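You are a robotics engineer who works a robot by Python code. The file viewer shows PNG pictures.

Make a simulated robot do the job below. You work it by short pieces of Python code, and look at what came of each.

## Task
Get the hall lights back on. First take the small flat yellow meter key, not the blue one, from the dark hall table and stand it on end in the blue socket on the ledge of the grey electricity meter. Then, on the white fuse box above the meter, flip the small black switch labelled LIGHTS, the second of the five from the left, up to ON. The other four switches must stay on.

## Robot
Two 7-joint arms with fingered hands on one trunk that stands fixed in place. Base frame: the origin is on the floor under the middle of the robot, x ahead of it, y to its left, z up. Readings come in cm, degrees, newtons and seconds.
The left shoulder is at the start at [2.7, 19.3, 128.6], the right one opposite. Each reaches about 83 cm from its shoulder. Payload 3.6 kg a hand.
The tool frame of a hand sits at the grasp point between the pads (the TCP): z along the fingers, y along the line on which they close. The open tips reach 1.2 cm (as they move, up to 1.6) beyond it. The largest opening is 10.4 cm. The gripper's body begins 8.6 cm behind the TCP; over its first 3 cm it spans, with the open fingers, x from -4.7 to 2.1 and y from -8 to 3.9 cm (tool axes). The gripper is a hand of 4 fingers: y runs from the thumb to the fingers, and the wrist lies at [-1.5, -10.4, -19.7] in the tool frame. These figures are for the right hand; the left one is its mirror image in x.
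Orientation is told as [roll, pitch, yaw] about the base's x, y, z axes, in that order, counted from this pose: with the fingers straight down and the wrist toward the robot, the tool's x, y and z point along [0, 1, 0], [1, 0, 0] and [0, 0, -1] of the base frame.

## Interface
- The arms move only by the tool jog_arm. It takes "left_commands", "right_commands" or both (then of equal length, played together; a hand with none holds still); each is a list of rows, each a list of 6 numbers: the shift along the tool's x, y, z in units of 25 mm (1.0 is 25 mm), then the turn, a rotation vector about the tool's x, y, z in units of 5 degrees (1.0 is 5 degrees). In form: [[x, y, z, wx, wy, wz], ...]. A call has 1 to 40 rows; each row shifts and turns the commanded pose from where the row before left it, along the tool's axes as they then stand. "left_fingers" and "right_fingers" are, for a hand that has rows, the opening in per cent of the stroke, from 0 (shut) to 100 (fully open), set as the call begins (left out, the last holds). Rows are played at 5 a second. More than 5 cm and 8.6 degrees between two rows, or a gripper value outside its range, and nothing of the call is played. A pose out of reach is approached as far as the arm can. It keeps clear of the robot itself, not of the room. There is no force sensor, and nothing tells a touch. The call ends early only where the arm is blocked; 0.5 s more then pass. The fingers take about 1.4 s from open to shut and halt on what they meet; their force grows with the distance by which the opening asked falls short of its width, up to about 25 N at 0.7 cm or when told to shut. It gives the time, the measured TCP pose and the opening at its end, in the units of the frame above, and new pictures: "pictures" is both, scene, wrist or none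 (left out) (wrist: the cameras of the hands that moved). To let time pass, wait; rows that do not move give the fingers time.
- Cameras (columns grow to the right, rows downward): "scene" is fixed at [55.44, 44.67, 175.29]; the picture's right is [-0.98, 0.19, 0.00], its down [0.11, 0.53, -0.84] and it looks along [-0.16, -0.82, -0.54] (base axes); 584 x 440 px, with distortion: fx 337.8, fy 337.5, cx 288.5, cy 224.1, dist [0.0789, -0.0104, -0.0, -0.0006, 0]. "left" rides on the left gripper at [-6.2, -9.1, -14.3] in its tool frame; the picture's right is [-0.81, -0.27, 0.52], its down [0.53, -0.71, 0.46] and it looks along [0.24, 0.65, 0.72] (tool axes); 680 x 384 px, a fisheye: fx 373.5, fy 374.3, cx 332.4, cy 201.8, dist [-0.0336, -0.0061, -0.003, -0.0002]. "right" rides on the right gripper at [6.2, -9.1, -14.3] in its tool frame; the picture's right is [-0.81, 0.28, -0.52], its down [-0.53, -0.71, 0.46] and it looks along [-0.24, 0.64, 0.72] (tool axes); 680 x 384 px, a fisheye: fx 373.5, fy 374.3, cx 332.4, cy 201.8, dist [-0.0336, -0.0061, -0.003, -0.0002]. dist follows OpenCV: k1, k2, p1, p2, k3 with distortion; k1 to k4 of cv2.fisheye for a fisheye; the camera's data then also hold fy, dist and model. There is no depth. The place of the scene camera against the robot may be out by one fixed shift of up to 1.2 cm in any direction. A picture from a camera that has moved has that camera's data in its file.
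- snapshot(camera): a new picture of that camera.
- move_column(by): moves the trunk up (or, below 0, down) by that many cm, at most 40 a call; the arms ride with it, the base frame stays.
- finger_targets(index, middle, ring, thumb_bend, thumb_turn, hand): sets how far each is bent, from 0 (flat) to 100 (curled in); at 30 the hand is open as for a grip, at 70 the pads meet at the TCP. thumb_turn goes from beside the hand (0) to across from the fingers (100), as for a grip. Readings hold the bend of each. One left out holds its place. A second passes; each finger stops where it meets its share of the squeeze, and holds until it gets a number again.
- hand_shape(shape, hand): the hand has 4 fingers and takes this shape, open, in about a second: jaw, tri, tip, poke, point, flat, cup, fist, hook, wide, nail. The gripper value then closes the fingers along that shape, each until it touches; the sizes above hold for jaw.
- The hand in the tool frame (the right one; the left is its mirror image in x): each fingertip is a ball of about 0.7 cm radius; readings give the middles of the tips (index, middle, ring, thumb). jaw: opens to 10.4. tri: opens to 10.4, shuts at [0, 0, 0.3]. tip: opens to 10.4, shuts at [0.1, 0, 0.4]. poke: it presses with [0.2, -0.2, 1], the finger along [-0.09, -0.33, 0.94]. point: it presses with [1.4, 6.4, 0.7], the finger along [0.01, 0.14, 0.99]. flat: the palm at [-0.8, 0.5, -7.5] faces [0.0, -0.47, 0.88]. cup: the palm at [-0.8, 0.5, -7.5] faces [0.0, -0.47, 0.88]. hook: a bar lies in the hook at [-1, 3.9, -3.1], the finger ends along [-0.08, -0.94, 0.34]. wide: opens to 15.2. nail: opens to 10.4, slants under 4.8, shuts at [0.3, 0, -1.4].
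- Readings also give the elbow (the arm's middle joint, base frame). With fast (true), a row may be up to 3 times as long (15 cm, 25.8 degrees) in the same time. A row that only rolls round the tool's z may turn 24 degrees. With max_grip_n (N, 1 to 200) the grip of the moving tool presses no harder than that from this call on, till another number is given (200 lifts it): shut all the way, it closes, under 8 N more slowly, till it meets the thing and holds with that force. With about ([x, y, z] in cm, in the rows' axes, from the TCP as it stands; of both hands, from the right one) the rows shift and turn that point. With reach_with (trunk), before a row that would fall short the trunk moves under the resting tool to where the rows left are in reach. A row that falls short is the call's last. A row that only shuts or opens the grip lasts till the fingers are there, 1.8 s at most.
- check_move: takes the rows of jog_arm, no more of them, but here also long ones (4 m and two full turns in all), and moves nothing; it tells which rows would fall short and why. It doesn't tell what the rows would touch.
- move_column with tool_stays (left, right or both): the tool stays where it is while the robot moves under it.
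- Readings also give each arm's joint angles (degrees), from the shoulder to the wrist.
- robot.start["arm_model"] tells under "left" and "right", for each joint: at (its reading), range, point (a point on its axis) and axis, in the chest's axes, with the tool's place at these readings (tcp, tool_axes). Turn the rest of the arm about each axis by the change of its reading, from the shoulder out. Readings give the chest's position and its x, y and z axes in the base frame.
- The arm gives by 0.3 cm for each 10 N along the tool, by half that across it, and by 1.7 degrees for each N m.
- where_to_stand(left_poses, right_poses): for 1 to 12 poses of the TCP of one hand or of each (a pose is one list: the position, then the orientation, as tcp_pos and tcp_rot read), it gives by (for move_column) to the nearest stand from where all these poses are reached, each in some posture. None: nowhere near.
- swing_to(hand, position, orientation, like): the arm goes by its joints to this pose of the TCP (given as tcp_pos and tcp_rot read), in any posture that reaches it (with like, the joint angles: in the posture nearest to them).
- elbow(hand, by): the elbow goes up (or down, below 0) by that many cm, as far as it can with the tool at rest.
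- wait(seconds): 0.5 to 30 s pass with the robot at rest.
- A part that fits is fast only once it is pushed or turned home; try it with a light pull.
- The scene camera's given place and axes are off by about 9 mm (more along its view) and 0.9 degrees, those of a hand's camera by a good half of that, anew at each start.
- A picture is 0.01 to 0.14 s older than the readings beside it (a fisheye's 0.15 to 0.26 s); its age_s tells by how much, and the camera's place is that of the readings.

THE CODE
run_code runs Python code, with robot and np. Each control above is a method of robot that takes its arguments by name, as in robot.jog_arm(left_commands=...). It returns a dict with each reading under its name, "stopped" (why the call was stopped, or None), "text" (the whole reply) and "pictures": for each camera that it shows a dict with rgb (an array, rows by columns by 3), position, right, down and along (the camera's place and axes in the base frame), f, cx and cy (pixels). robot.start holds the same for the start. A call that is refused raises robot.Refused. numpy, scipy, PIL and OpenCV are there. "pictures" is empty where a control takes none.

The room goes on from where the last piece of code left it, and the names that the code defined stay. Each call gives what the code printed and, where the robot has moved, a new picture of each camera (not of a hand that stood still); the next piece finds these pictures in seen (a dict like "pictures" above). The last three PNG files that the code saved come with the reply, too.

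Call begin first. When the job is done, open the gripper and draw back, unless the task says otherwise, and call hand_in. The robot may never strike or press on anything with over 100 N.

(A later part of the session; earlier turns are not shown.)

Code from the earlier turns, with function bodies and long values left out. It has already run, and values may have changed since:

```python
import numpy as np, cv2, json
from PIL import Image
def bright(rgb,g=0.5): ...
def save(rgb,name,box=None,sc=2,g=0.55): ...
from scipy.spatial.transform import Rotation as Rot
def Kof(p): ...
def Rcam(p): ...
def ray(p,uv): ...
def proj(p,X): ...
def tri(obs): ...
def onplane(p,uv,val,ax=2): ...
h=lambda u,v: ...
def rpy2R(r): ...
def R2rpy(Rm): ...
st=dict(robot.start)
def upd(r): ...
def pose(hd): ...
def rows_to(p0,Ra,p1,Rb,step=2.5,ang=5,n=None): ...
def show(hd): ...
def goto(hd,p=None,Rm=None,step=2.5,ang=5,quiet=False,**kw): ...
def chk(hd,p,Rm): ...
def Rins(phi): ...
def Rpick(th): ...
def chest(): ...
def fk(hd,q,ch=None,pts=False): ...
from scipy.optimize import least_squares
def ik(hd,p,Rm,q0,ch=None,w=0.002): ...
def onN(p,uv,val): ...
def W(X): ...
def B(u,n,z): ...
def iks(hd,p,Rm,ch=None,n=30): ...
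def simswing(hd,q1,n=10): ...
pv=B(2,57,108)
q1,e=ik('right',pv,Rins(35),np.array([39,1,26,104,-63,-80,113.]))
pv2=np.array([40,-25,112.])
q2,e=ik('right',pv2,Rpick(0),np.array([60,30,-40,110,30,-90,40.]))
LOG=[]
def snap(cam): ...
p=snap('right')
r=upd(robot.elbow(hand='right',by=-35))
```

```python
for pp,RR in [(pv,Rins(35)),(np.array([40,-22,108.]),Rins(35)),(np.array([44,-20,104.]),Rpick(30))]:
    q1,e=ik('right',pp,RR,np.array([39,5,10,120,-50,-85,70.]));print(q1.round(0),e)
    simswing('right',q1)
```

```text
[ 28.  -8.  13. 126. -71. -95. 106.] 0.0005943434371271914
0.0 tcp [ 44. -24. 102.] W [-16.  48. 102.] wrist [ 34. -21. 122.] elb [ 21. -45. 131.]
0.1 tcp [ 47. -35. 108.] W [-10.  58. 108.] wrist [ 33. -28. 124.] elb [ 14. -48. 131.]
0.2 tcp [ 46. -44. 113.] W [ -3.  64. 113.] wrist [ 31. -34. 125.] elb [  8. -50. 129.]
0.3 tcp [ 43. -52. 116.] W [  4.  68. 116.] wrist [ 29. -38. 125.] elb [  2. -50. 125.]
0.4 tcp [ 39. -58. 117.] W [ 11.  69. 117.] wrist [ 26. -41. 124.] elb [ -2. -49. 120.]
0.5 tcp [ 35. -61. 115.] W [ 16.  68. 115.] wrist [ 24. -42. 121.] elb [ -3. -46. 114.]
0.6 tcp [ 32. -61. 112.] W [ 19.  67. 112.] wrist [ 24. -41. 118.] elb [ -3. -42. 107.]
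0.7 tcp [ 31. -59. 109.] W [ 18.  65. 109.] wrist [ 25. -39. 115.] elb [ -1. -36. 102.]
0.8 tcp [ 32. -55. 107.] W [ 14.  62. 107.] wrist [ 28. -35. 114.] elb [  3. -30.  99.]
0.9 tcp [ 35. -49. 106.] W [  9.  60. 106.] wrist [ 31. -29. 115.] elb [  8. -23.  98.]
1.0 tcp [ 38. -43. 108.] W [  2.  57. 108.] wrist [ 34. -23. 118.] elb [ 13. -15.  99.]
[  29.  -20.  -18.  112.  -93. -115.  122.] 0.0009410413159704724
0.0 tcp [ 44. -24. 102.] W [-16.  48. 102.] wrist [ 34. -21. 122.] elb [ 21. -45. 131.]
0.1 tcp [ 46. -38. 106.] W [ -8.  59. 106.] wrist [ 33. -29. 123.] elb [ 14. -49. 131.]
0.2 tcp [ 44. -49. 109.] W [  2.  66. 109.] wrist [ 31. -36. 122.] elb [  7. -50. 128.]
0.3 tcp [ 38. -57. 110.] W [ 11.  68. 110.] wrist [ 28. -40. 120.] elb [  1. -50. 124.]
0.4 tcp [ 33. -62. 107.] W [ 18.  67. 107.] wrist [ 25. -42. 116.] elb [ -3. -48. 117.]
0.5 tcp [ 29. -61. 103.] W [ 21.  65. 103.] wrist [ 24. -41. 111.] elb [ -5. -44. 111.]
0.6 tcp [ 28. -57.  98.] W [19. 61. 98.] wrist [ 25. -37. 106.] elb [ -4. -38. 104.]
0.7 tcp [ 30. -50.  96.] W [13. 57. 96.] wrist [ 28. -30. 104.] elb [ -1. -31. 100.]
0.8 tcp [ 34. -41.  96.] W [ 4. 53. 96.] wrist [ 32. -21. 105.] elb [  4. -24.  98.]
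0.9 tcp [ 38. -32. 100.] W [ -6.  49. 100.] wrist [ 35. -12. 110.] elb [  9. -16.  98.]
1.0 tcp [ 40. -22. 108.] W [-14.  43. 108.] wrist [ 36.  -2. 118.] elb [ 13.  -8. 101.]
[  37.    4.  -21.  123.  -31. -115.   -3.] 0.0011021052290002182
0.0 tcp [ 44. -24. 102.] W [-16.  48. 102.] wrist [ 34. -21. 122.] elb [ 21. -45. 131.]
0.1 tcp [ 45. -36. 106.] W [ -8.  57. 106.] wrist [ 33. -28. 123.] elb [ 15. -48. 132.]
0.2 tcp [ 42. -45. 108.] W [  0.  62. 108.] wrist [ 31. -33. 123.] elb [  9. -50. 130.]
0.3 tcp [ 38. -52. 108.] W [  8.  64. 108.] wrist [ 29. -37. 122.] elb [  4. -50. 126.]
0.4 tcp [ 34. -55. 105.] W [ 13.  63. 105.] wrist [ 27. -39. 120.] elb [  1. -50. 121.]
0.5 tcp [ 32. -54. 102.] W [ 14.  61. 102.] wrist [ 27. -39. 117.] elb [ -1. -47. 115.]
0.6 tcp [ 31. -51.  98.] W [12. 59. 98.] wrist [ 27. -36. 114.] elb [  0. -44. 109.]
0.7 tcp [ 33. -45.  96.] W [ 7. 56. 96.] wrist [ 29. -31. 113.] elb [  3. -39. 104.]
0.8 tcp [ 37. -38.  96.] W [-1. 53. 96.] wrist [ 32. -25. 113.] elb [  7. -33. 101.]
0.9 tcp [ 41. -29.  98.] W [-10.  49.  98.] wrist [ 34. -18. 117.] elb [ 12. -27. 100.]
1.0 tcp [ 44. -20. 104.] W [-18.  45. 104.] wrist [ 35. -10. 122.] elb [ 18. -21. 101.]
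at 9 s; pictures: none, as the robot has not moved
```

```python
def simq(hd,q0,q1,n=20):
    out=[]
    for t in np.linspace(0,1,n+1):
        p,RR,P=fk(hd,q0+(q1-q0)*t,pts=True); out.append(np.r_[p,W(p)])
    out=np.array(out); return out
qn=np.array(st['right_joint angles'])
for ps,Rs in [([40,-5,112],rpy2R([0,0,20])),([36,-8,108],rpy2R([10,0,30])),([36,0,115],rpy2R([20,0,30]))]:
    q0,e0=ik('right',np.array(ps,float),Rs,qn)
    for pe,Re in [([40,-12,100],rpy2R([0,0,0])),([42,-5,102],rpy2R([0,-20,20])),([45,-10,104],rpy2R([0,-30,10]))]:
        q1,e=ik('right',np.array(pe,float),Re,np.array([45,5,-40,110,20,-80,40.]))
        o=simq('right',q0,q1);i=o[:,4].argmax()
        print(ps,q0.round(0),round(e0,2),pe,q1.round(0),round(e,2),'max n',o[i].round(0),'minz',o[:,2].min().round(0))
```

```text
[40, -5, 112] [-55. 138.  75. 133.  64. -68.  78.] 0.0 [40, -12, 100] [  35.   28.  -32.  134.   14. -105.   43.] 0.0 max n [ 39. -42. 109.   0.  57. 109.] minz 97.0
[40, -5, 112] [-55. 138.  75. 133.  64. -68.  78.] 0.0 [42, -5, 102] [ 31.  29. -38. 137.   7. -78.  34.] 0.0 max n [ 41. -38. 108.  -3.  56. 108.] minz 97.0
[40, -5, 112] [-55. 138.  75. 133.  64. -68.  78.] 0.0 [45, -10, 104] [ 24.  31. -30. 137.  -3. -70.  37.] 0.0 max n [ 42. -38. 108.  -4.  57. 108.] minz 100.0
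[36, -8, 108] [-59. 121.  67. 139.  62. -49.  65.] 0.0 [40, -12, 100] [  35.   28.  -32.  134.   14. -105.   43.] 0.0 max n [ 37. -37. 104.  -2.  52. 104.] minz 97.0
[36, -8, 108] [-59. 121.  67. 139.  62. -49.  65.] 0.0 [42, -5, 102] [ 31.  29. -38. 137.   7. -78.  34.] 0.0 max n [ 38. -33. 103.  -5.  50. 103.] minz 97.0
[36, -8, 108] [-59. 121.  67. 139.  62. -49.  65.] 0.0 [45, -10, 104] [ 24.  31. -30. 137.  -3. -70.  37.] 0.0 max n [ 40. -33. 104.  -6.  52. 104.] minz 100.0
[36, 0, 115] [-58. 132.  80. 133.  76. -50.  70.] 0.0 [40, -12, 100] [  35.   28.  -32.  134.   14. -105.   43.] 0.0 max n [ 39. -37. 108.  -3.  54. 108.] minz 97.0
[36, 0, 115] [-58. 132.  80. 133.  76. -50.  70.] 0.0 [42, -5, 102] [ 31.  29. -38. 137.   7. -78.  34.] 0.0 max n [ 40. -35. 106.  -6.  53. 106.] minz 98.0
[36, 0, 115] [-58. 132.  80. 133.  76. -50.  70.] 0.0 [45, -10, 104] [ 24.  31. -30. 137.  -3. -70.  37.] 0.0 max n [ 42. -35. 108.  -7.  54. 108.] minz 100.0
at 9 s; pictures: none, as the robot has not moved
```

```python
goto('right',[37,-8,108],rpy2R([10,0,30]))
p=snap('right')
q1,e=ik('right',np.array([42,-8,104.]),rpy2R([0,-20,15]),np.array([35,25,-40,130,7,-78,34.]))
o=simq('right',np.array(st['right_joint angles']),q1);print(q1.round(0),o[:,4].max(),o[:,2].min())
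if o[:,4].max()<57:
    r=upd(robot.swing_to(hand='right',position=[42,-8,104],orientation=[0,-20,15],like=[float(x) for x in q1])); show('right')
    p=snap('right')
    chk('right',pv,Rins(35))
```

```text
right pos [36.97, -8.0, 107.73] rot [9.8, 0.5, 29.9] w 10.36 q [-45.0, 127.2, 51.7, 136.6, 61.5, -40.2, 70.0] elb [21.44, -42.77, 137.67] stopped None t 11.6
snap 3 right
[ 31.  31. -34. 140.   8. -83.  36.] 49.9 100.01877770551414
right pos [42.02, -8.08, 104.1] rot [-0.2, -20.1, 15.1] w 10.36 q [40.6, 40.3, -44.9, 139.9, 9.8, -81.4, 48.5] elb [16.09, -37.76, 107.25] stopped None t 14.9
snap 4 right
right hand would fall short: row 3, 4, 5, 7 (row 3: joint 4 at its end (1 is at the shoulder); short by 1.7 cm and 7.0 degrees; another posture of the arm reaches the last pose; with reach_with the robot looks for a place from which the rows are in reach)
right fingertips at the last pose, as now bent (base frame): [[33.8, -47.2, 108.1], [33.1, -46.6, 106.7], [32.2, -45.7, 105.5], [42.0, -38.9, 107.7]]
at 15 s; pictures: scene, right
```

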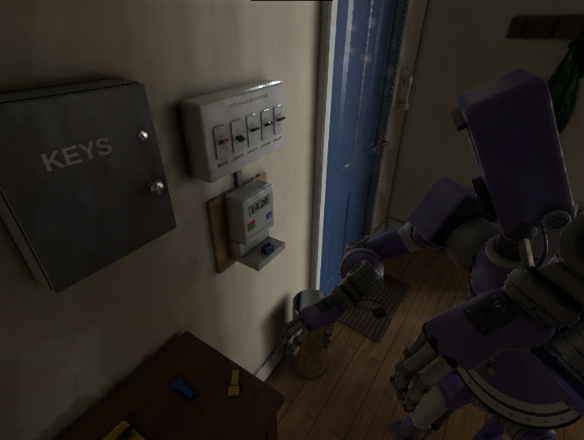

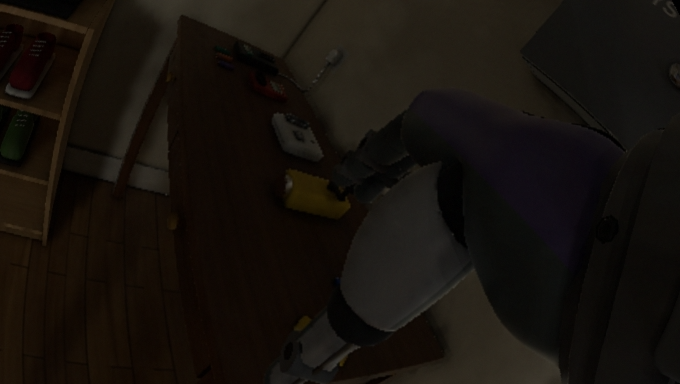

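```python
def chkpath(hd,wps,**kw):
    p0,Ra=pose(hd);rows=[]
    for p,Rm in wps:
        p=np.array(p,float);rows+=rows_to(p0,Ra,p,Rm,4.5,8);p0,Ra=p,Rm
    r=robot.check_move(**{hd+'_commands':rows},**kw); print(len(rows),r['text']); return r['text'].startswith('every row')
def slerp(Ra,Rb,t): return Ra@Rot.from_rotvec(Rot.from_matrix(Ra.T@Rb).as_rotvec()*t).as_matrix()
p0,Ra=pose('right')
wps=[([54,-18,104],slerp(Ra,Rins(35),.35)),(pv,Rins(35))]
if chkpath('right',wps):
    for w_ in wps: goto('right',*w_)
    p=snap('right'); save(p['rgb'],'a.png')
```

```text
19 every row is in reach
right fingertips at the last pose, as now bent (base frame): [[33.8, -47.2, 108.1], [33.1, -46.6, 106.7], [32.1, -45.7, 105.5], [42.0, -38.8, 107.7]]
right pos [54.0, -17.83, 103.73] rot [24.6, -32.3, -40.9] w 10.36 q [33.5, 27.3, -35.2, 118.7, -27.6, -78.9, 80.5] elb [14.67, -32.0, 102.62] stopped None t 17.5
right pos [37.41, -42.76, 108.29] rot [55.1, -0.2, -136.7] w 10.36 q [25.6, 7.7, 3.4, 125.7, -62.2, -110.9, 113.2] elb [11.99, -23.62, 98.83] stopped None t 21.9
snap 5 right
at 22 s; pictures: scene, right, a.png
```

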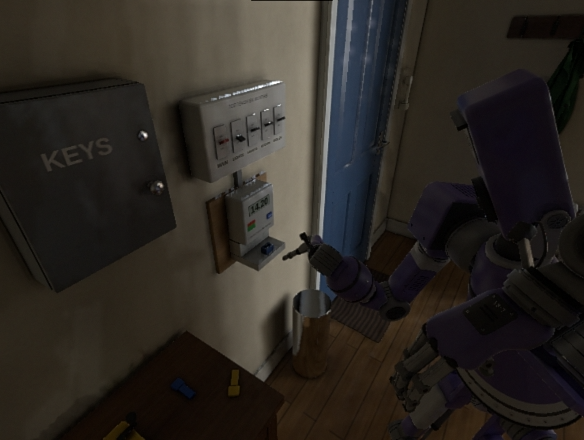

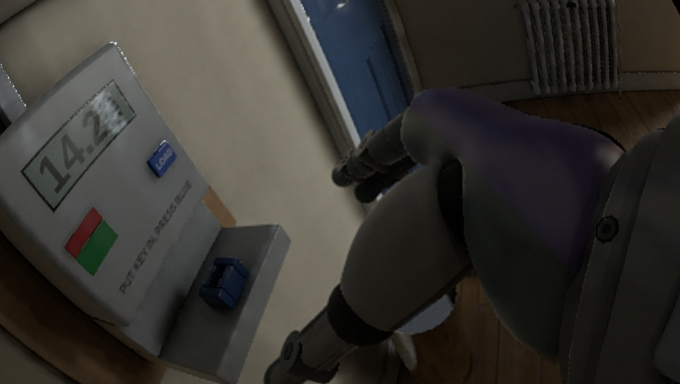

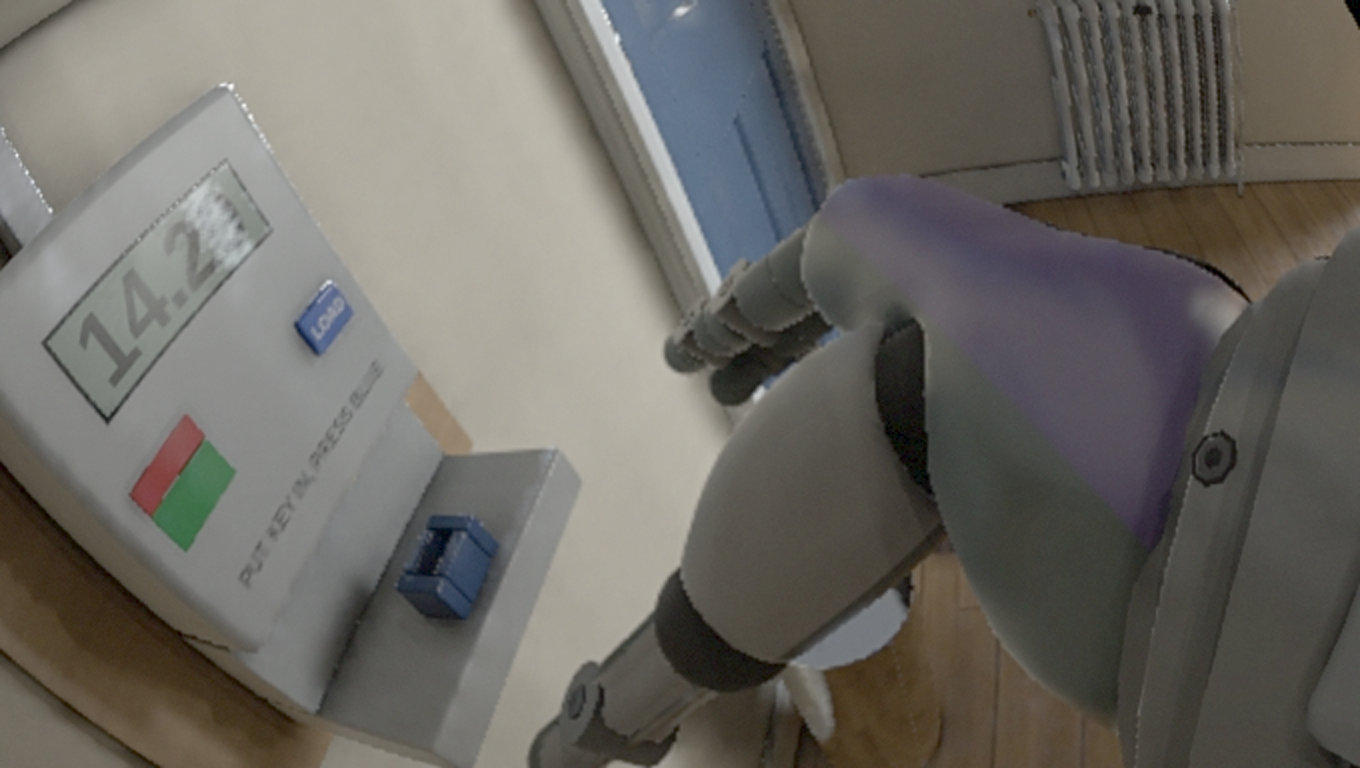

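```python
def Rz(d): return Rot.from_euler('z',d,degrees=True).as_matrix()
views=[(B(4,63,109),Rins(50)),(B(10,60,106),Rz(15)@Rins(40)),(B(6,61,102),Rz(5)@Rins(20))]
ims=[]
for v in views:
    if chkpath('right',[v]):
        goto('right',*v); robot.wait(seconds=0.5); upd(robot.wait(seconds=0.5)); p=snap('right'); ims.append(p)
for p,nm in zip(ims,'abc'): save(p['rgb'],nm+'.png')
```

```text
2 every row is in reach
right fingertips at the last pose, as now bent (base frame): [[36.6, -53.1, 109.1], [35.6, -52.3, 108.0], [34.5, -51.2, 107.2], [44.8, -44.8, 108.8]]
right pos [40.44, -48.82, 108.9] rot [39.9, -0.1, -137.0] w 10.36 q [39.8, 13.2, 13.6, 112.3, -52.3, -115.5, 98.8] elb [18.47, -27.0, 102.61] stopped None t 23.2
snap 6 right
3 every row is in reach
right fingertips at the last pose, as now bent (base frame): [[31.3, -55.7, 106.3], [30.3, -55.2, 105.0], [29.1, -54.6, 103.9], [37.0, -45.5, 105.9]]
right pos [33.67, -50.36, 106.09] rot [50.1, -0.1, -121.6] w 10.36 q [12.6, 12.2, 26.0, 134.3, -33.1, -96.3, 100.2] elb [4.87, -27.19, 98.55] stopped None t 25.4
snap 7 right
3 every row is in reach
right fingertips at the last pose, as now bent (base frame): [[34.0, -53.3, 102.4], [33.6, -53.0, 100.8], [32.8, -52.4, 99.4], [41.6, -44.3, 101.9]]
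right pos [37.45, -48.5, 101.97] rot [70.2, -0.1, -131.3] w 10.36 q [8.0, 13.4, 8.3, 118.6, -56.0, -87.0, 141.7] elb [2.62, -27.07, 97.95] stopped None t 27.8
snap 8 right
at 29 s; pictures: scene, right, a.png, b.png, c.png
```

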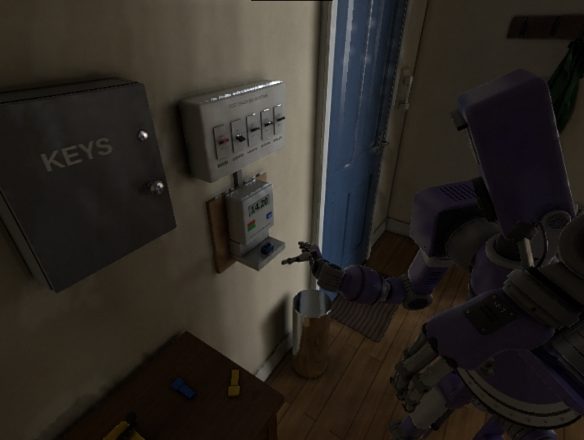

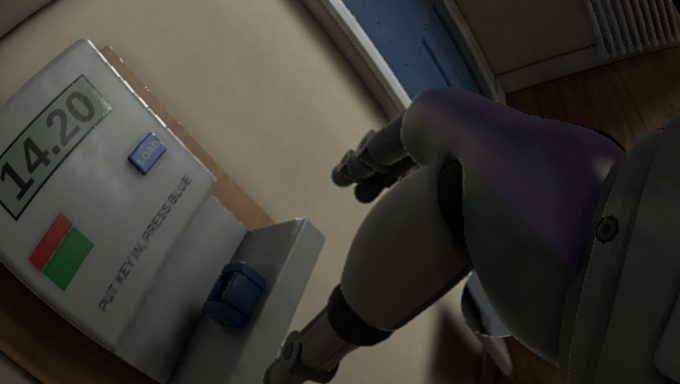

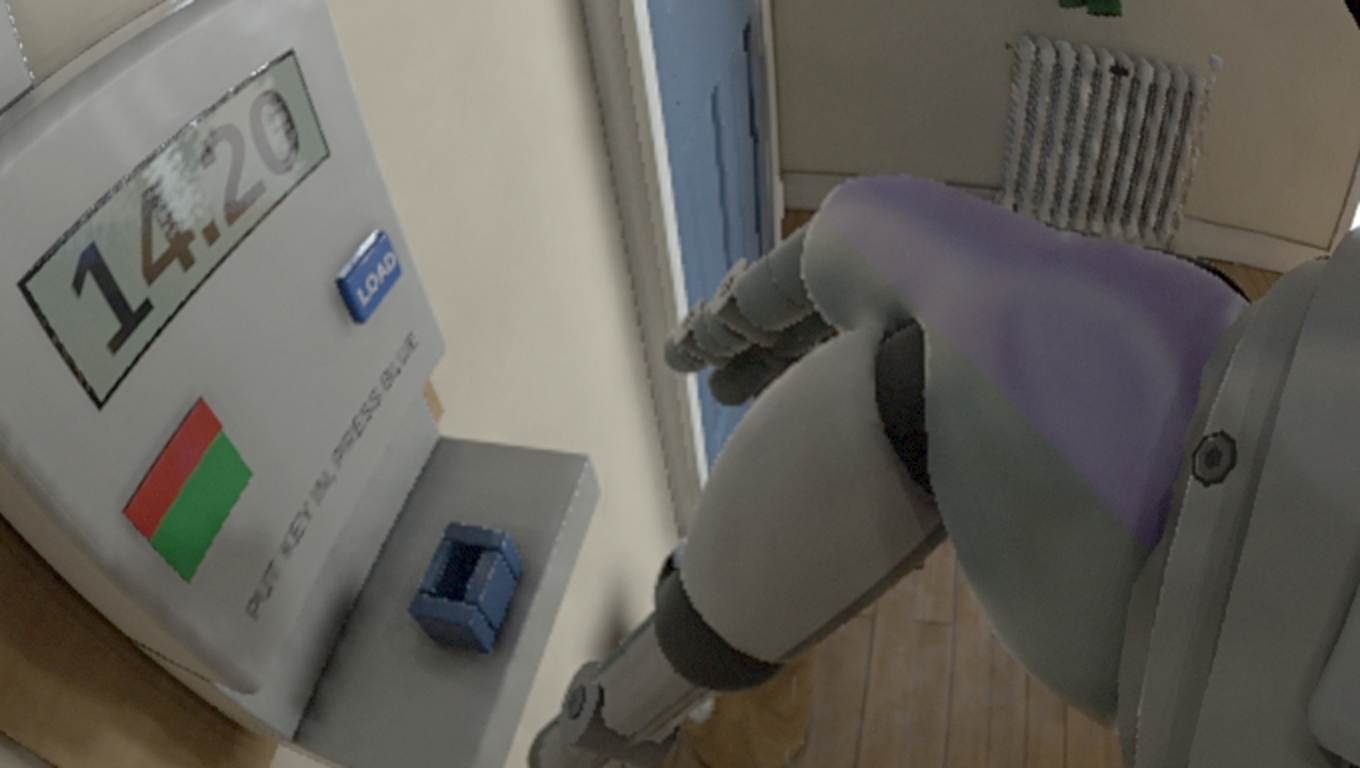

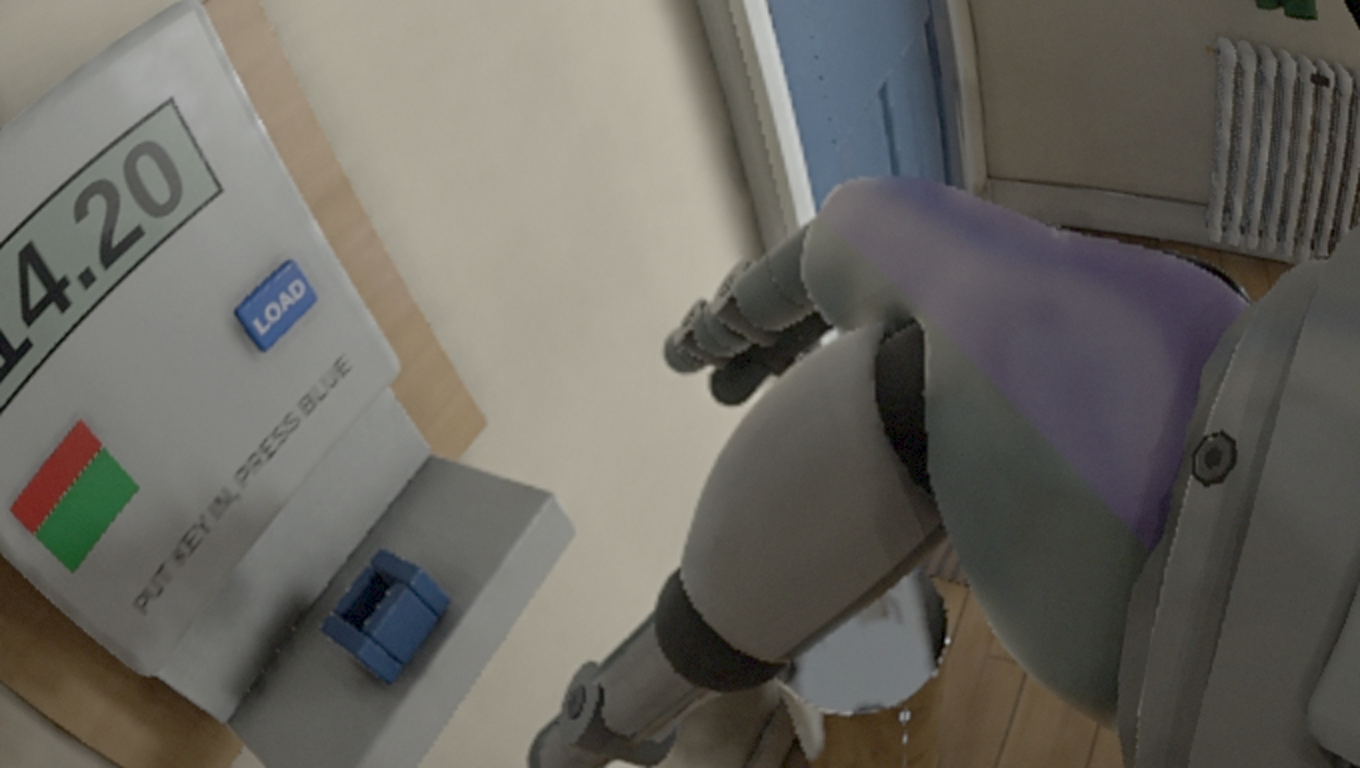

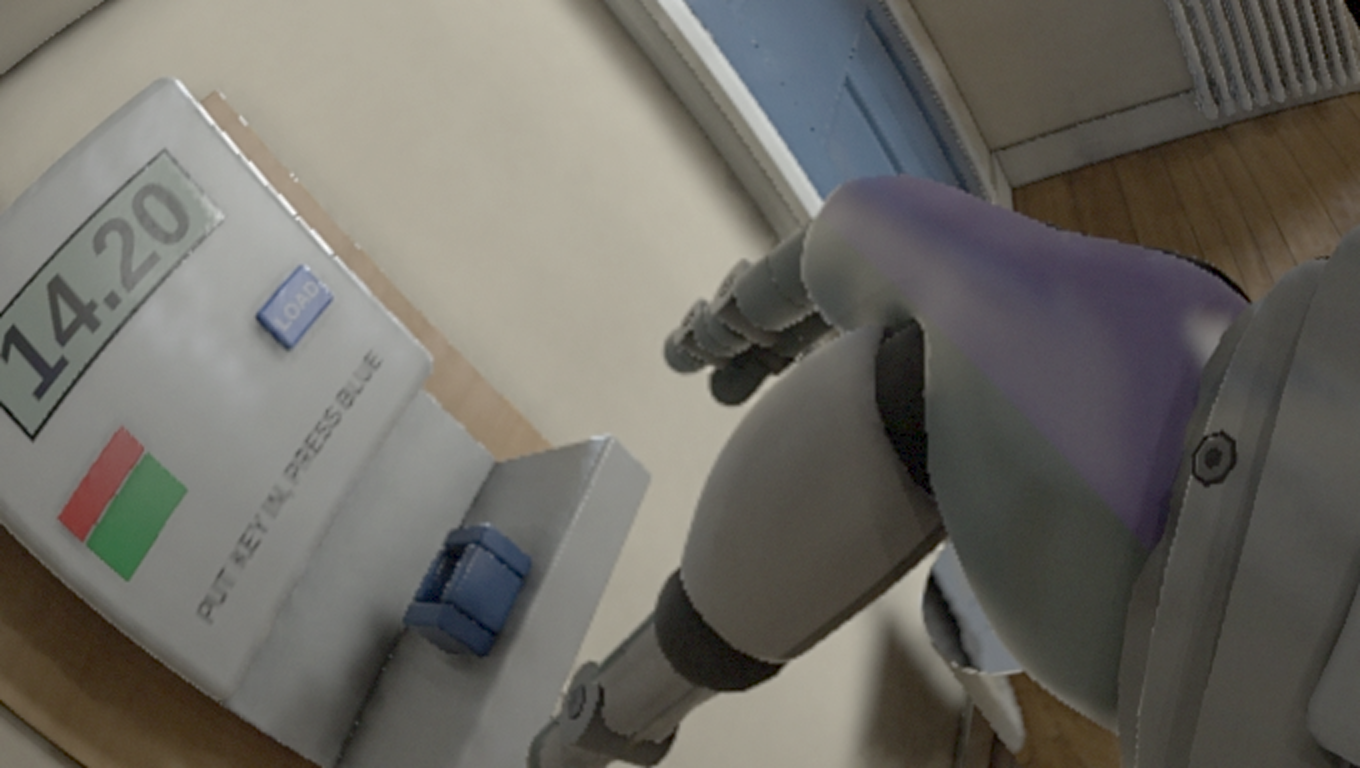

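```python
OBS={5:dict(dTL=(45,343),dBL=(108,421),dTR=(225,161),dBR=(271,232),rTL=(131,495),rTR=(188,415),gBR=(236,470),gBL=(186,550),lBR=(443,455),lFR=(556,449),lFRb=(581,484),lBL=(318,712),valve=(1143,9)),
6:dict(dTL=(20,286),dBL=(100,408),dTR=(293,50),dBR=(329,154),rTL=(123,511),rTR=(201,397),gBR=(253,475),gBL=(189,582),lBR=(441,436),lFR=(587,456),lFRb=(599,492),lBL=(293,740),valve=(1120,70)),
7:dict(dTR=(173,98),dBR=(222,191),rTL=(10,509),rTR=(81,420),gBR=(139,487),gBL=(73,572),lBR=(431,455),lFR=(553,493),lFRb=(575,531),lBL=(228,722),valve=(1320,79)),
8:dict(dBL=(32,439),dTR=(165,149),dBR=(224,217),rTL=(58,518),rTR=(123,426),gBR=(187,490),gBL=(128,581),lBR=(497,461),lFR=(610,436),lFRb=(650,477))}
CAL={'right':np.zeros(6),'left':np.zeros(6),'scene':np.zeros(6)}
def cor(p,c=None,extra=None):
    c=CAL[p['cam']] if c is None else c
    if extra is not None: c=c+extra
    q=dict(p);Rc=Rcam(p);q['position']=np.array(p['position'])+Rc@c[:3]
    Rn=Rc@Rot.from_rotvec(np.radians(c[3:])).as_matrix();q['right'],q['down'],q['along']=Rn.T
    return q
def toolcam(p):
    q=dict(p);Rt=p['Rt'];q['position']=Rt.T@(p['position']-p['tcp'])
    for k in('right','down','along'):q[k]=Rt.T@p[k]
    return q
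for i in (5,6,7,8):
    t=toolcam(LOG[i]);print(t['position'].round(2),t['right'].round(3),t['along'].round(3))
t=toolcam(LOG[8]);uv=proj(t,LOG[8]['tips']);print(uv*2+.5)
def BA(OBS,tipobs=[],sig=0.5):
    names=sorted({n for o in OBS.values() for n in o if sum(n in oo for oo in OBS.values())>1})
    X0=np.array([tri([(cor(LOG[i]),h(*o[n])) for i,o in OBS.items() if n in o])[0] for n in names])
    vs=list(OBS);cams=['right','left','scene']
    def f(x):
        C={c:x[6*j:6*j+6] for j,c in enumerate(cams)};E=x[18:18+6*len(vs)].reshape(-1,6);X=x[18+6*len(vs):].reshape(-1,3);r=[]
        for j,i in enumerate(vs):
            ns=[n for n in OBS[i] if n in names]
            q=cor(LOG[i],C[LOG[i]['cam']],E[j])
            r.append(((proj(q,X[[names.index(n) for n in ns]])-np.array([h(*OBS[i][n]) for n in ns]))/sig).ravel())
        for i,k,uv in tipobs:
            r.append((proj(toolcam(cor(LOG[i],C[LOG[i]['cam']])),LOG[i]['tips'][k])[0]-np.array(h(*uv)))/1.5)
        r.append((E/np.array([.04,.04,.04,.08,.08,.08])).ravel())
        r.append(x[:12]/0.35);r.append(x[12:18]/0.8)
        return np.concatenate(r)
    x0=np.r_[CAL['right'],CAL['left'],CAL['scene'],np.zeros(6*len(vs)),X0.ravel()]
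    r=least_squares(f,x0,loss='soft_l1',f_scale=2)
    cov=np.linalg.inv(r.jac.T@r.jac);sd=np.sqrt(np.diag(cov))
    print('rms',np.sqrt(np.mean(r.fun**2)).round(2),'max',np.abs(r.fun).max().round(1))
    for j,c in enumerate(cams): print(c,r.x[6*j:6*j+6].round(2),sd[6*j:6*j+6].round(2))
    X=r.x[18+6*len(vs):].reshape(-1,3)
    return {c:r.x[6*j:6*j+6] for j,c in enumerate(cams)},dict(zip(names,X))
C,PT=BA(OBS)
for n,x in PT.items(): print(n,W(x))
save(LOG[6]['rgb'],'a.png',(190,245,280,335),10)
save(LOG[7]['rgb'],'b.png',(150,262,240,352),10)
save(LOG[8]['rgb'],'c.png',(240,130,420,384),4,g=0.45)
```

```text
[  6.12  -9.18 -14.25] [-0.812  0.275 -0.516] [-0.242  0.645  0.724]
[  5.99  -9.   -14.39] [-0.811  0.274 -0.517] [-0.243  0.646  0.724]
[  6.12  -9.07 -14.35] [-0.809  0.278 -0.518] [-0.243  0.644  0.725]
[  6.15  -9.09 -14.52] [-0.81   0.278 -0.517] [-0.243  0.643  0.726]
[[699.4607297  369.67182863]
 [742.47628602 403.00855111]
 [797.37217472 426.16824275]
 [581.05531489 768.77000312]]
rms 0.61 max 2.2
right [ 0.13  0.25  0.77 -0.32  0.42  0.3 ] [0.21 0.24 0.34 0.28 0.25 0.27]
left [-0.  0.  0. -0. -0. -0.] [0.35 0.35 0.35 0.35 0.35 0.35]
scene [-0.  0. -0. -0. -0. -0.] [0.8 0.8 0.8 0.8 0.8 0.8]
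dBL [  0.53  74.82 114.99]
dBR [ 11.57  75.22 114.91]
dTL [  0.55  74.82 118.7 ]
dTR [ 11.64  75.22 118.67]
gBL [ -0.78  74.86 109.54]
gBR [  3.06  74.97 109.51]
lBL [-2.23 78.   98.12]
lBR [14.06 78.41 98.14]
lFR [14.41 70.82 97.86]
lFRb [14.38 70.8  95.15]
rTL [ -0.77  74.8  112.69]
rTR [  3.12  74.92 112.64]
valve [183.34  -4.11  61.42]
at 29 s; pictures: a.png, b.png, c.png
```

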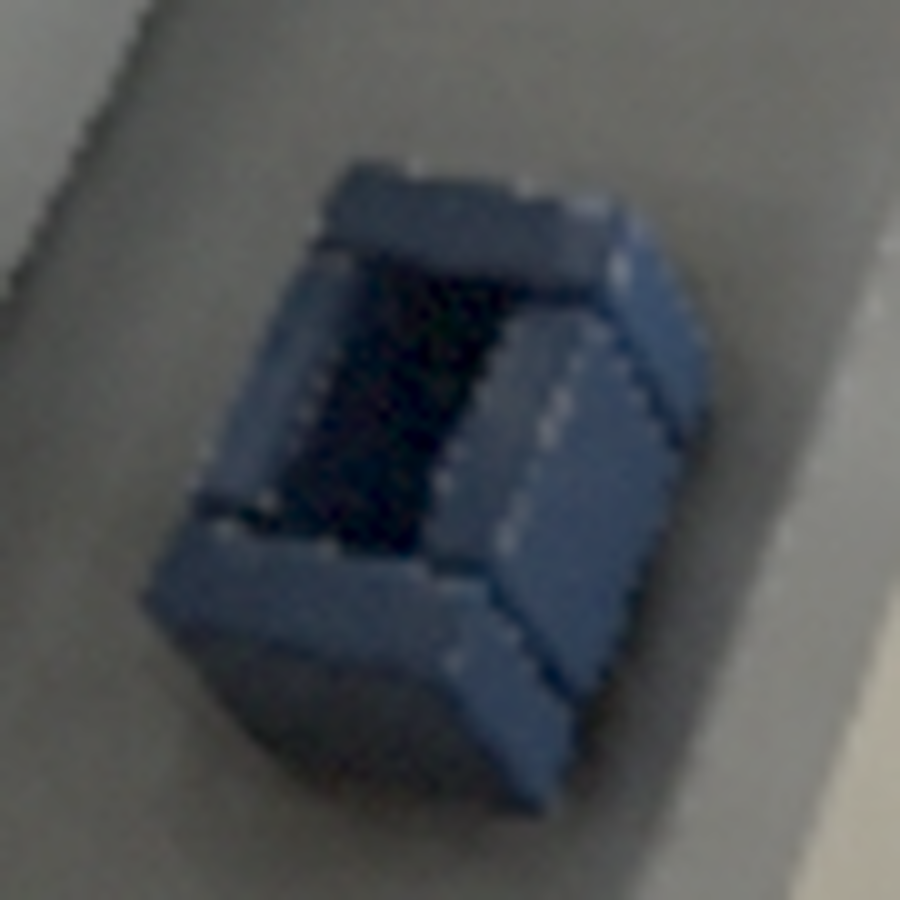

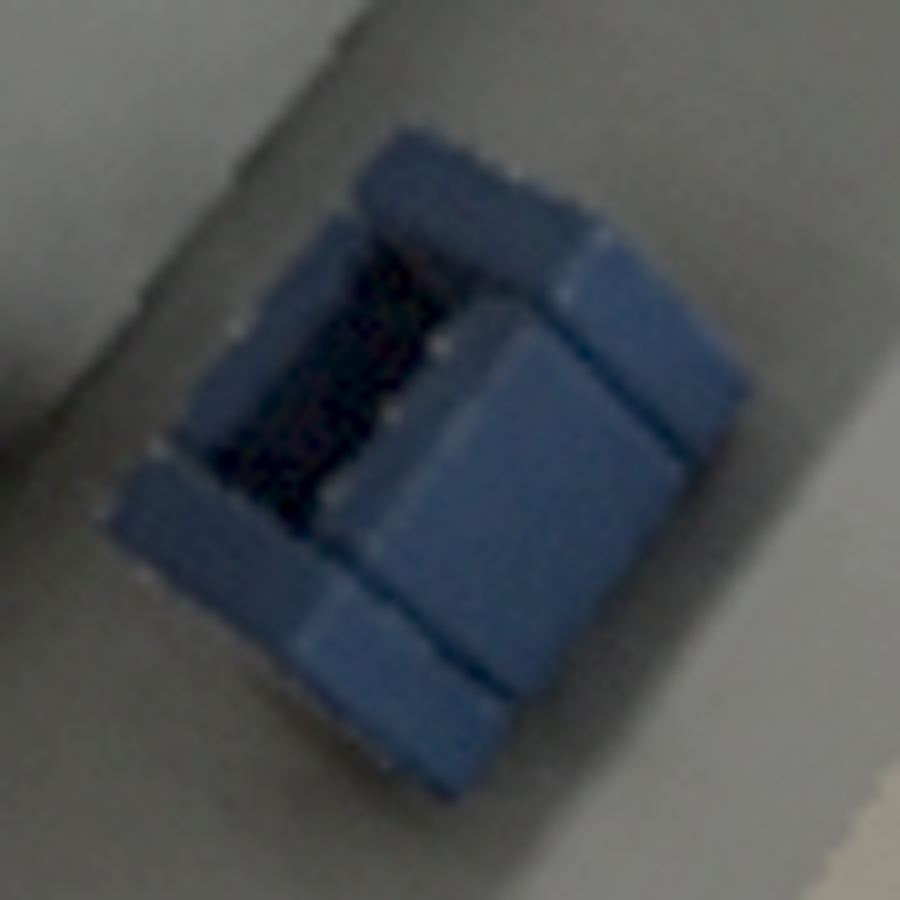

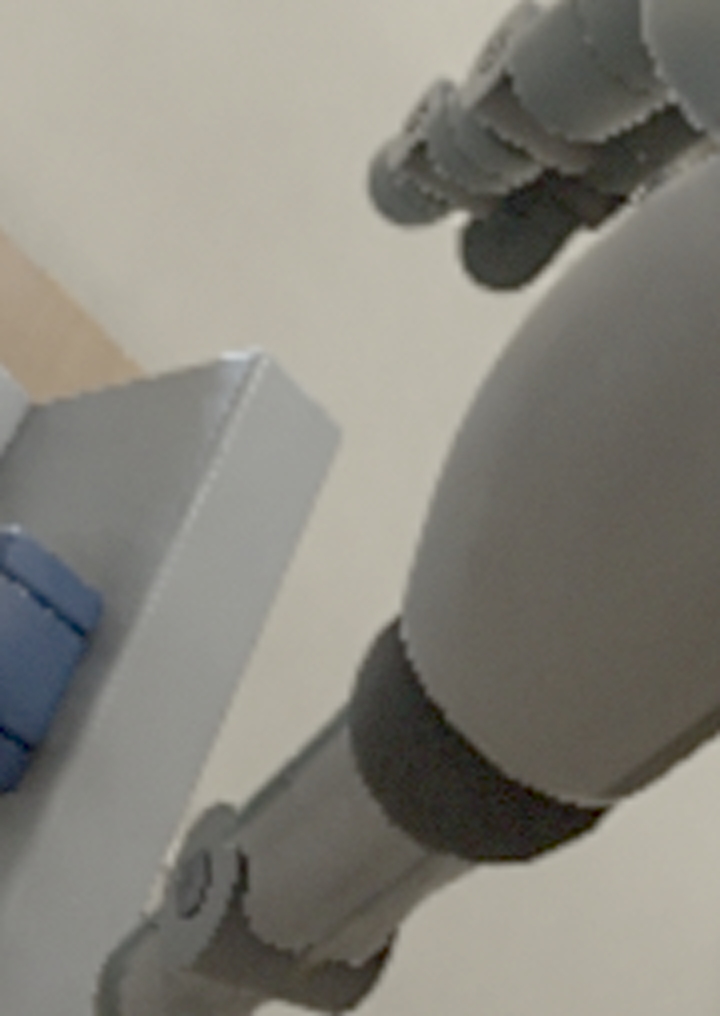

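```python
def grid(p,name,box,sc,g=0.5,marks=None,step=10):
    im=bright(p['rgb'],g)[box[1]:box[3],box[0]:box[2]]
    im=np.ascontiguousarray(cv2.resize(im,None,fx=sc,fy=sc,interpolation=cv2.INTER_CUBIC))
    T=lambda u,v:(int(round((u-box[0]+.5)*sc-.5)),int(round((v-box[1]+.5)*sc-.5)))
    if marks is not None:
        for m in marks:
            m=np.atleast_2d(m)
            if len(m)==1: cv2.drawMarker(im,T(*m[0]),(255,0,0),cv2.MARKER_CROSS,10,1)
            else: cv2.polylines(im,[np.array([T(*x) for x in m])],False,(255,60,60),1,cv2.LINE_AA)
    if name: Image.fromarray(im).save(name)
    return im
def Zp(box,sc): return lambda x,y:(2*((x+.5)/sc+box[0])-.5,2*((y+.5)/sc+box[1])-.5)
grid(LOG[1],'a.png',(460,284,580,384),8)
grid(LOG[0],'b.png',(260,200,480,384),5)
grid(LOG[5],'c.png',(180,240,270,330),10)
```

```text
at 29 s; pictures: a.png, b.png, c.png
```

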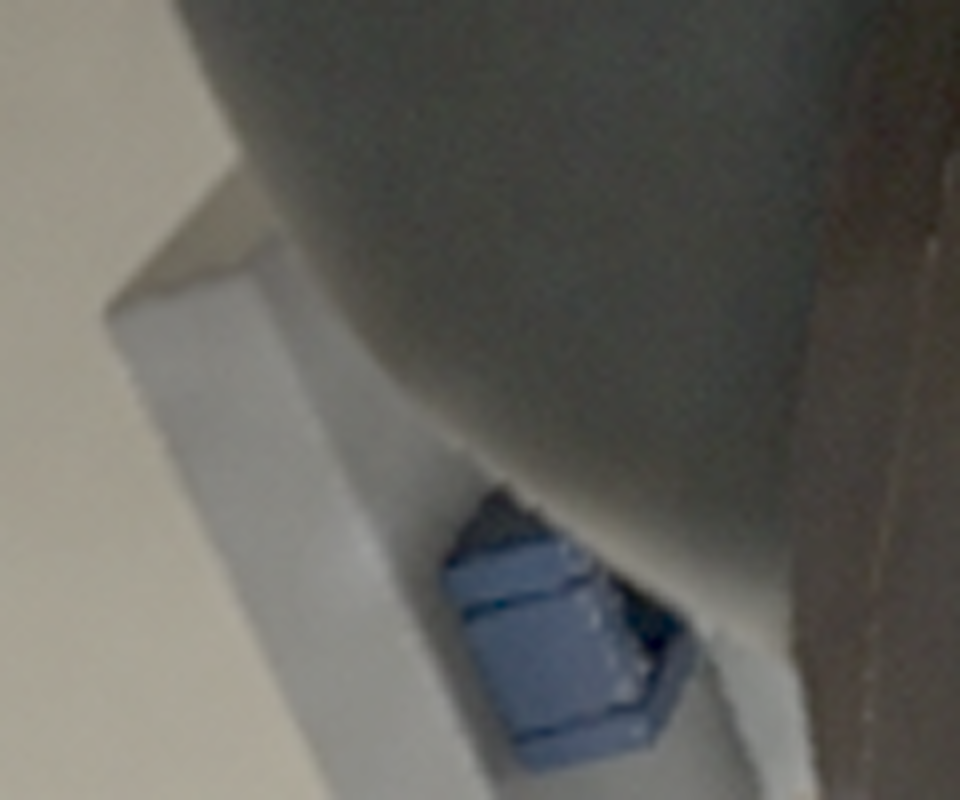

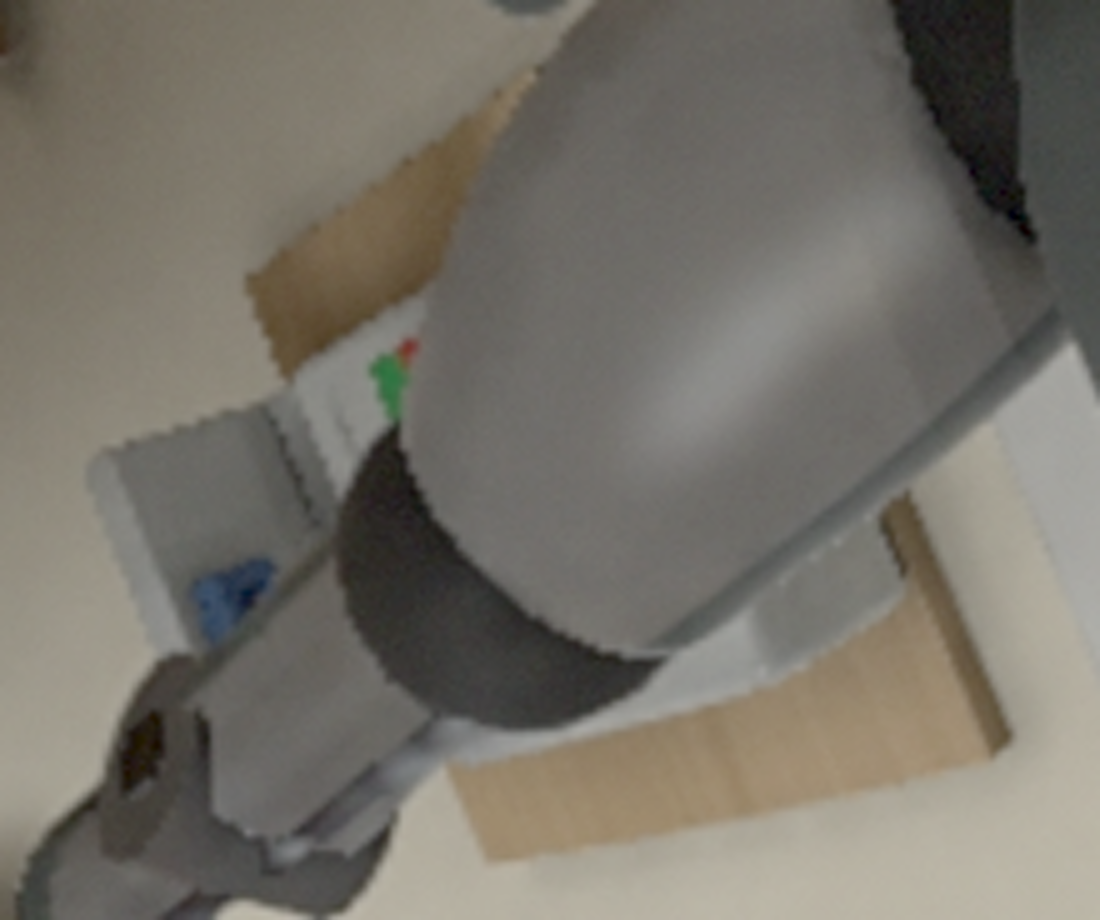

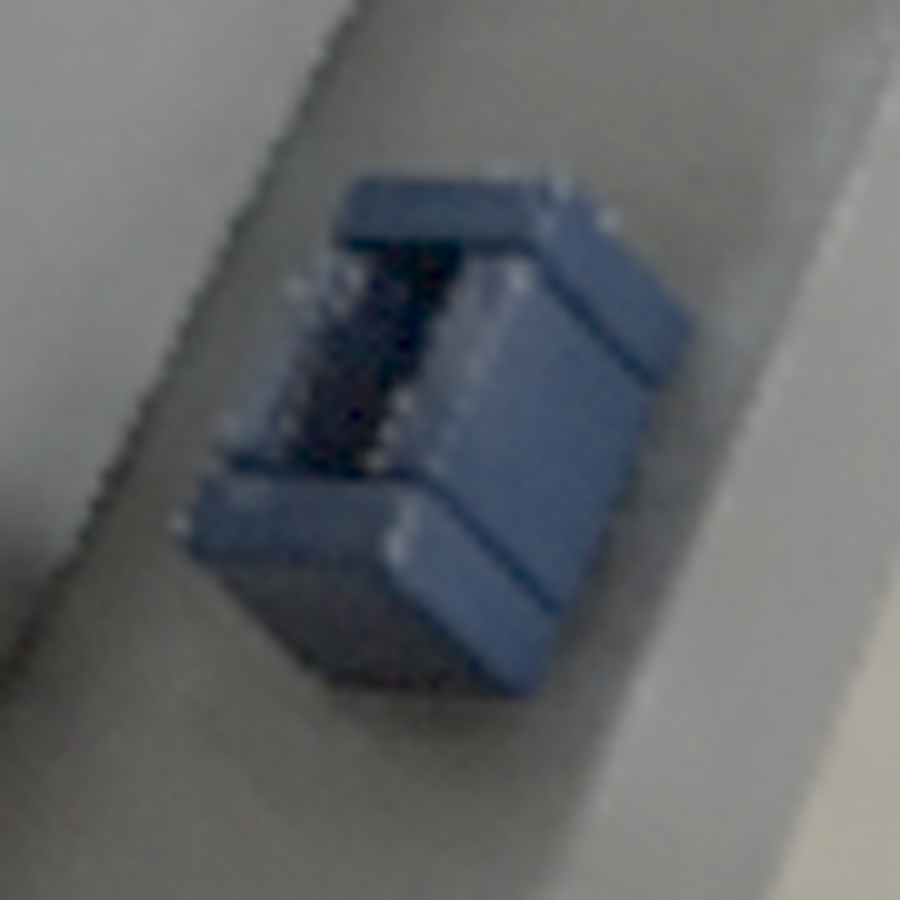

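```python
z5=Zp((180,240),10);z6=Zp((190,245),10);z7=Zp((150,262),10);z1=Zp((460,284),8);z0=Zp((260,200),5)
OBS[5].update(sBL=z5(172,552),sFL=z5(398,565),sFR=z5(565,178),sBR=z5(355,175),sFLb=z5(530,700),sFRb=z5(700,325))
OBS[6].update(sBL=z6(138,605),sFL=z6(450,675),sFR=z6(625,205),sBR=z6(352,155),sFLb=z6(545,820),sFRb=z6(722,360))
OBS[7].update(sBL=z7(98,520),sFL=z7(285,655),sFR=z7(610,228),sBR=z7(405,118),sFLb=z7(452,805),sFRb=z7(760,390))
OBS[1]=dict(sFLb=z1(438,568),sFL=z1(562,535),sFRb=z1(528,778),sFR=z1(652,745),lFLb=z1(103,316),lFL=z1(248,268))
OBS[0]=dict(lFL=z0(110,450),lFLb=z0(85,465),gBL=z0(368,368),lBL=z0(264,402))
views=[(B(8,58,106),rpy2R([25,0,-100])),(B(12,58,104),rpy2R([0,0,-75])),(B(10,60,104),rpy2R([5,-20,-90]))]
ims=[]
for v in views:
    if chkpath('right',[v]):
        goto('right',*v); upd(robot.wait(seconds=0.5)); p=snap('right'); ims.append(p)
for p,nm in zip(ims,'abc'): save(p['rgb'],nm+'.png')
```

```text
7 every row is in reach
right fingertips at the last pose, as now bent (base frame): [[33.7, -53.7, 106.0], [32.2, -53.5, 105.2], [30.5, -53.3, 104.8], [35.1, -42.0, 105.9]]
right pos [34.09, -47.89, 106.06] rot [25.0, 0.1, -100.2] w 10.36 q [22.0, 19.6, 29.4, 132.9, -16.4, -115.0, 68.1] elb [9.25, -31.34, 100.44] stopped None t 31.5
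snap 9 right
5 every row is in reach
right fingertips at the last pose, as now bent (base frame): [[33.0, -55.7, 103.7], [31.4, -56.3, 103.6], [29.8, -56.8, 104.0], [29.4, -44.6, 103.8]]
right pos [30.88, -50.23, 104.03] rot [0.2, 0.1, -74.6] w 10.36 q [29.7, 15.8, 39.1, 126.2, -19.3, -115.2, 20.0] elb [12.89, -29.56, 100.81] stopped None t 33.9
snap 10 right
4 every row is in reach
right fingertips at the last pose, as now bent (base frame): [[34.5, -56.1, 105.7], [32.8, -56.3, 105.5], [31.1, -56.3, 105.8], [33.9, -45.1, 101.8]]
right pos [33.95, -50.58, 103.98] rot [4.8, -19.9, -90.2] w 10.36 q [25.8, 8.3, 26.1, 124.5, -44.6, -98.1, 40.8] elb [11.91, -25.13, 99.24] stopped None t 36.1
snap 11 right
at 37 s; pictures: scene, right, a.png, b.png, c.png
```

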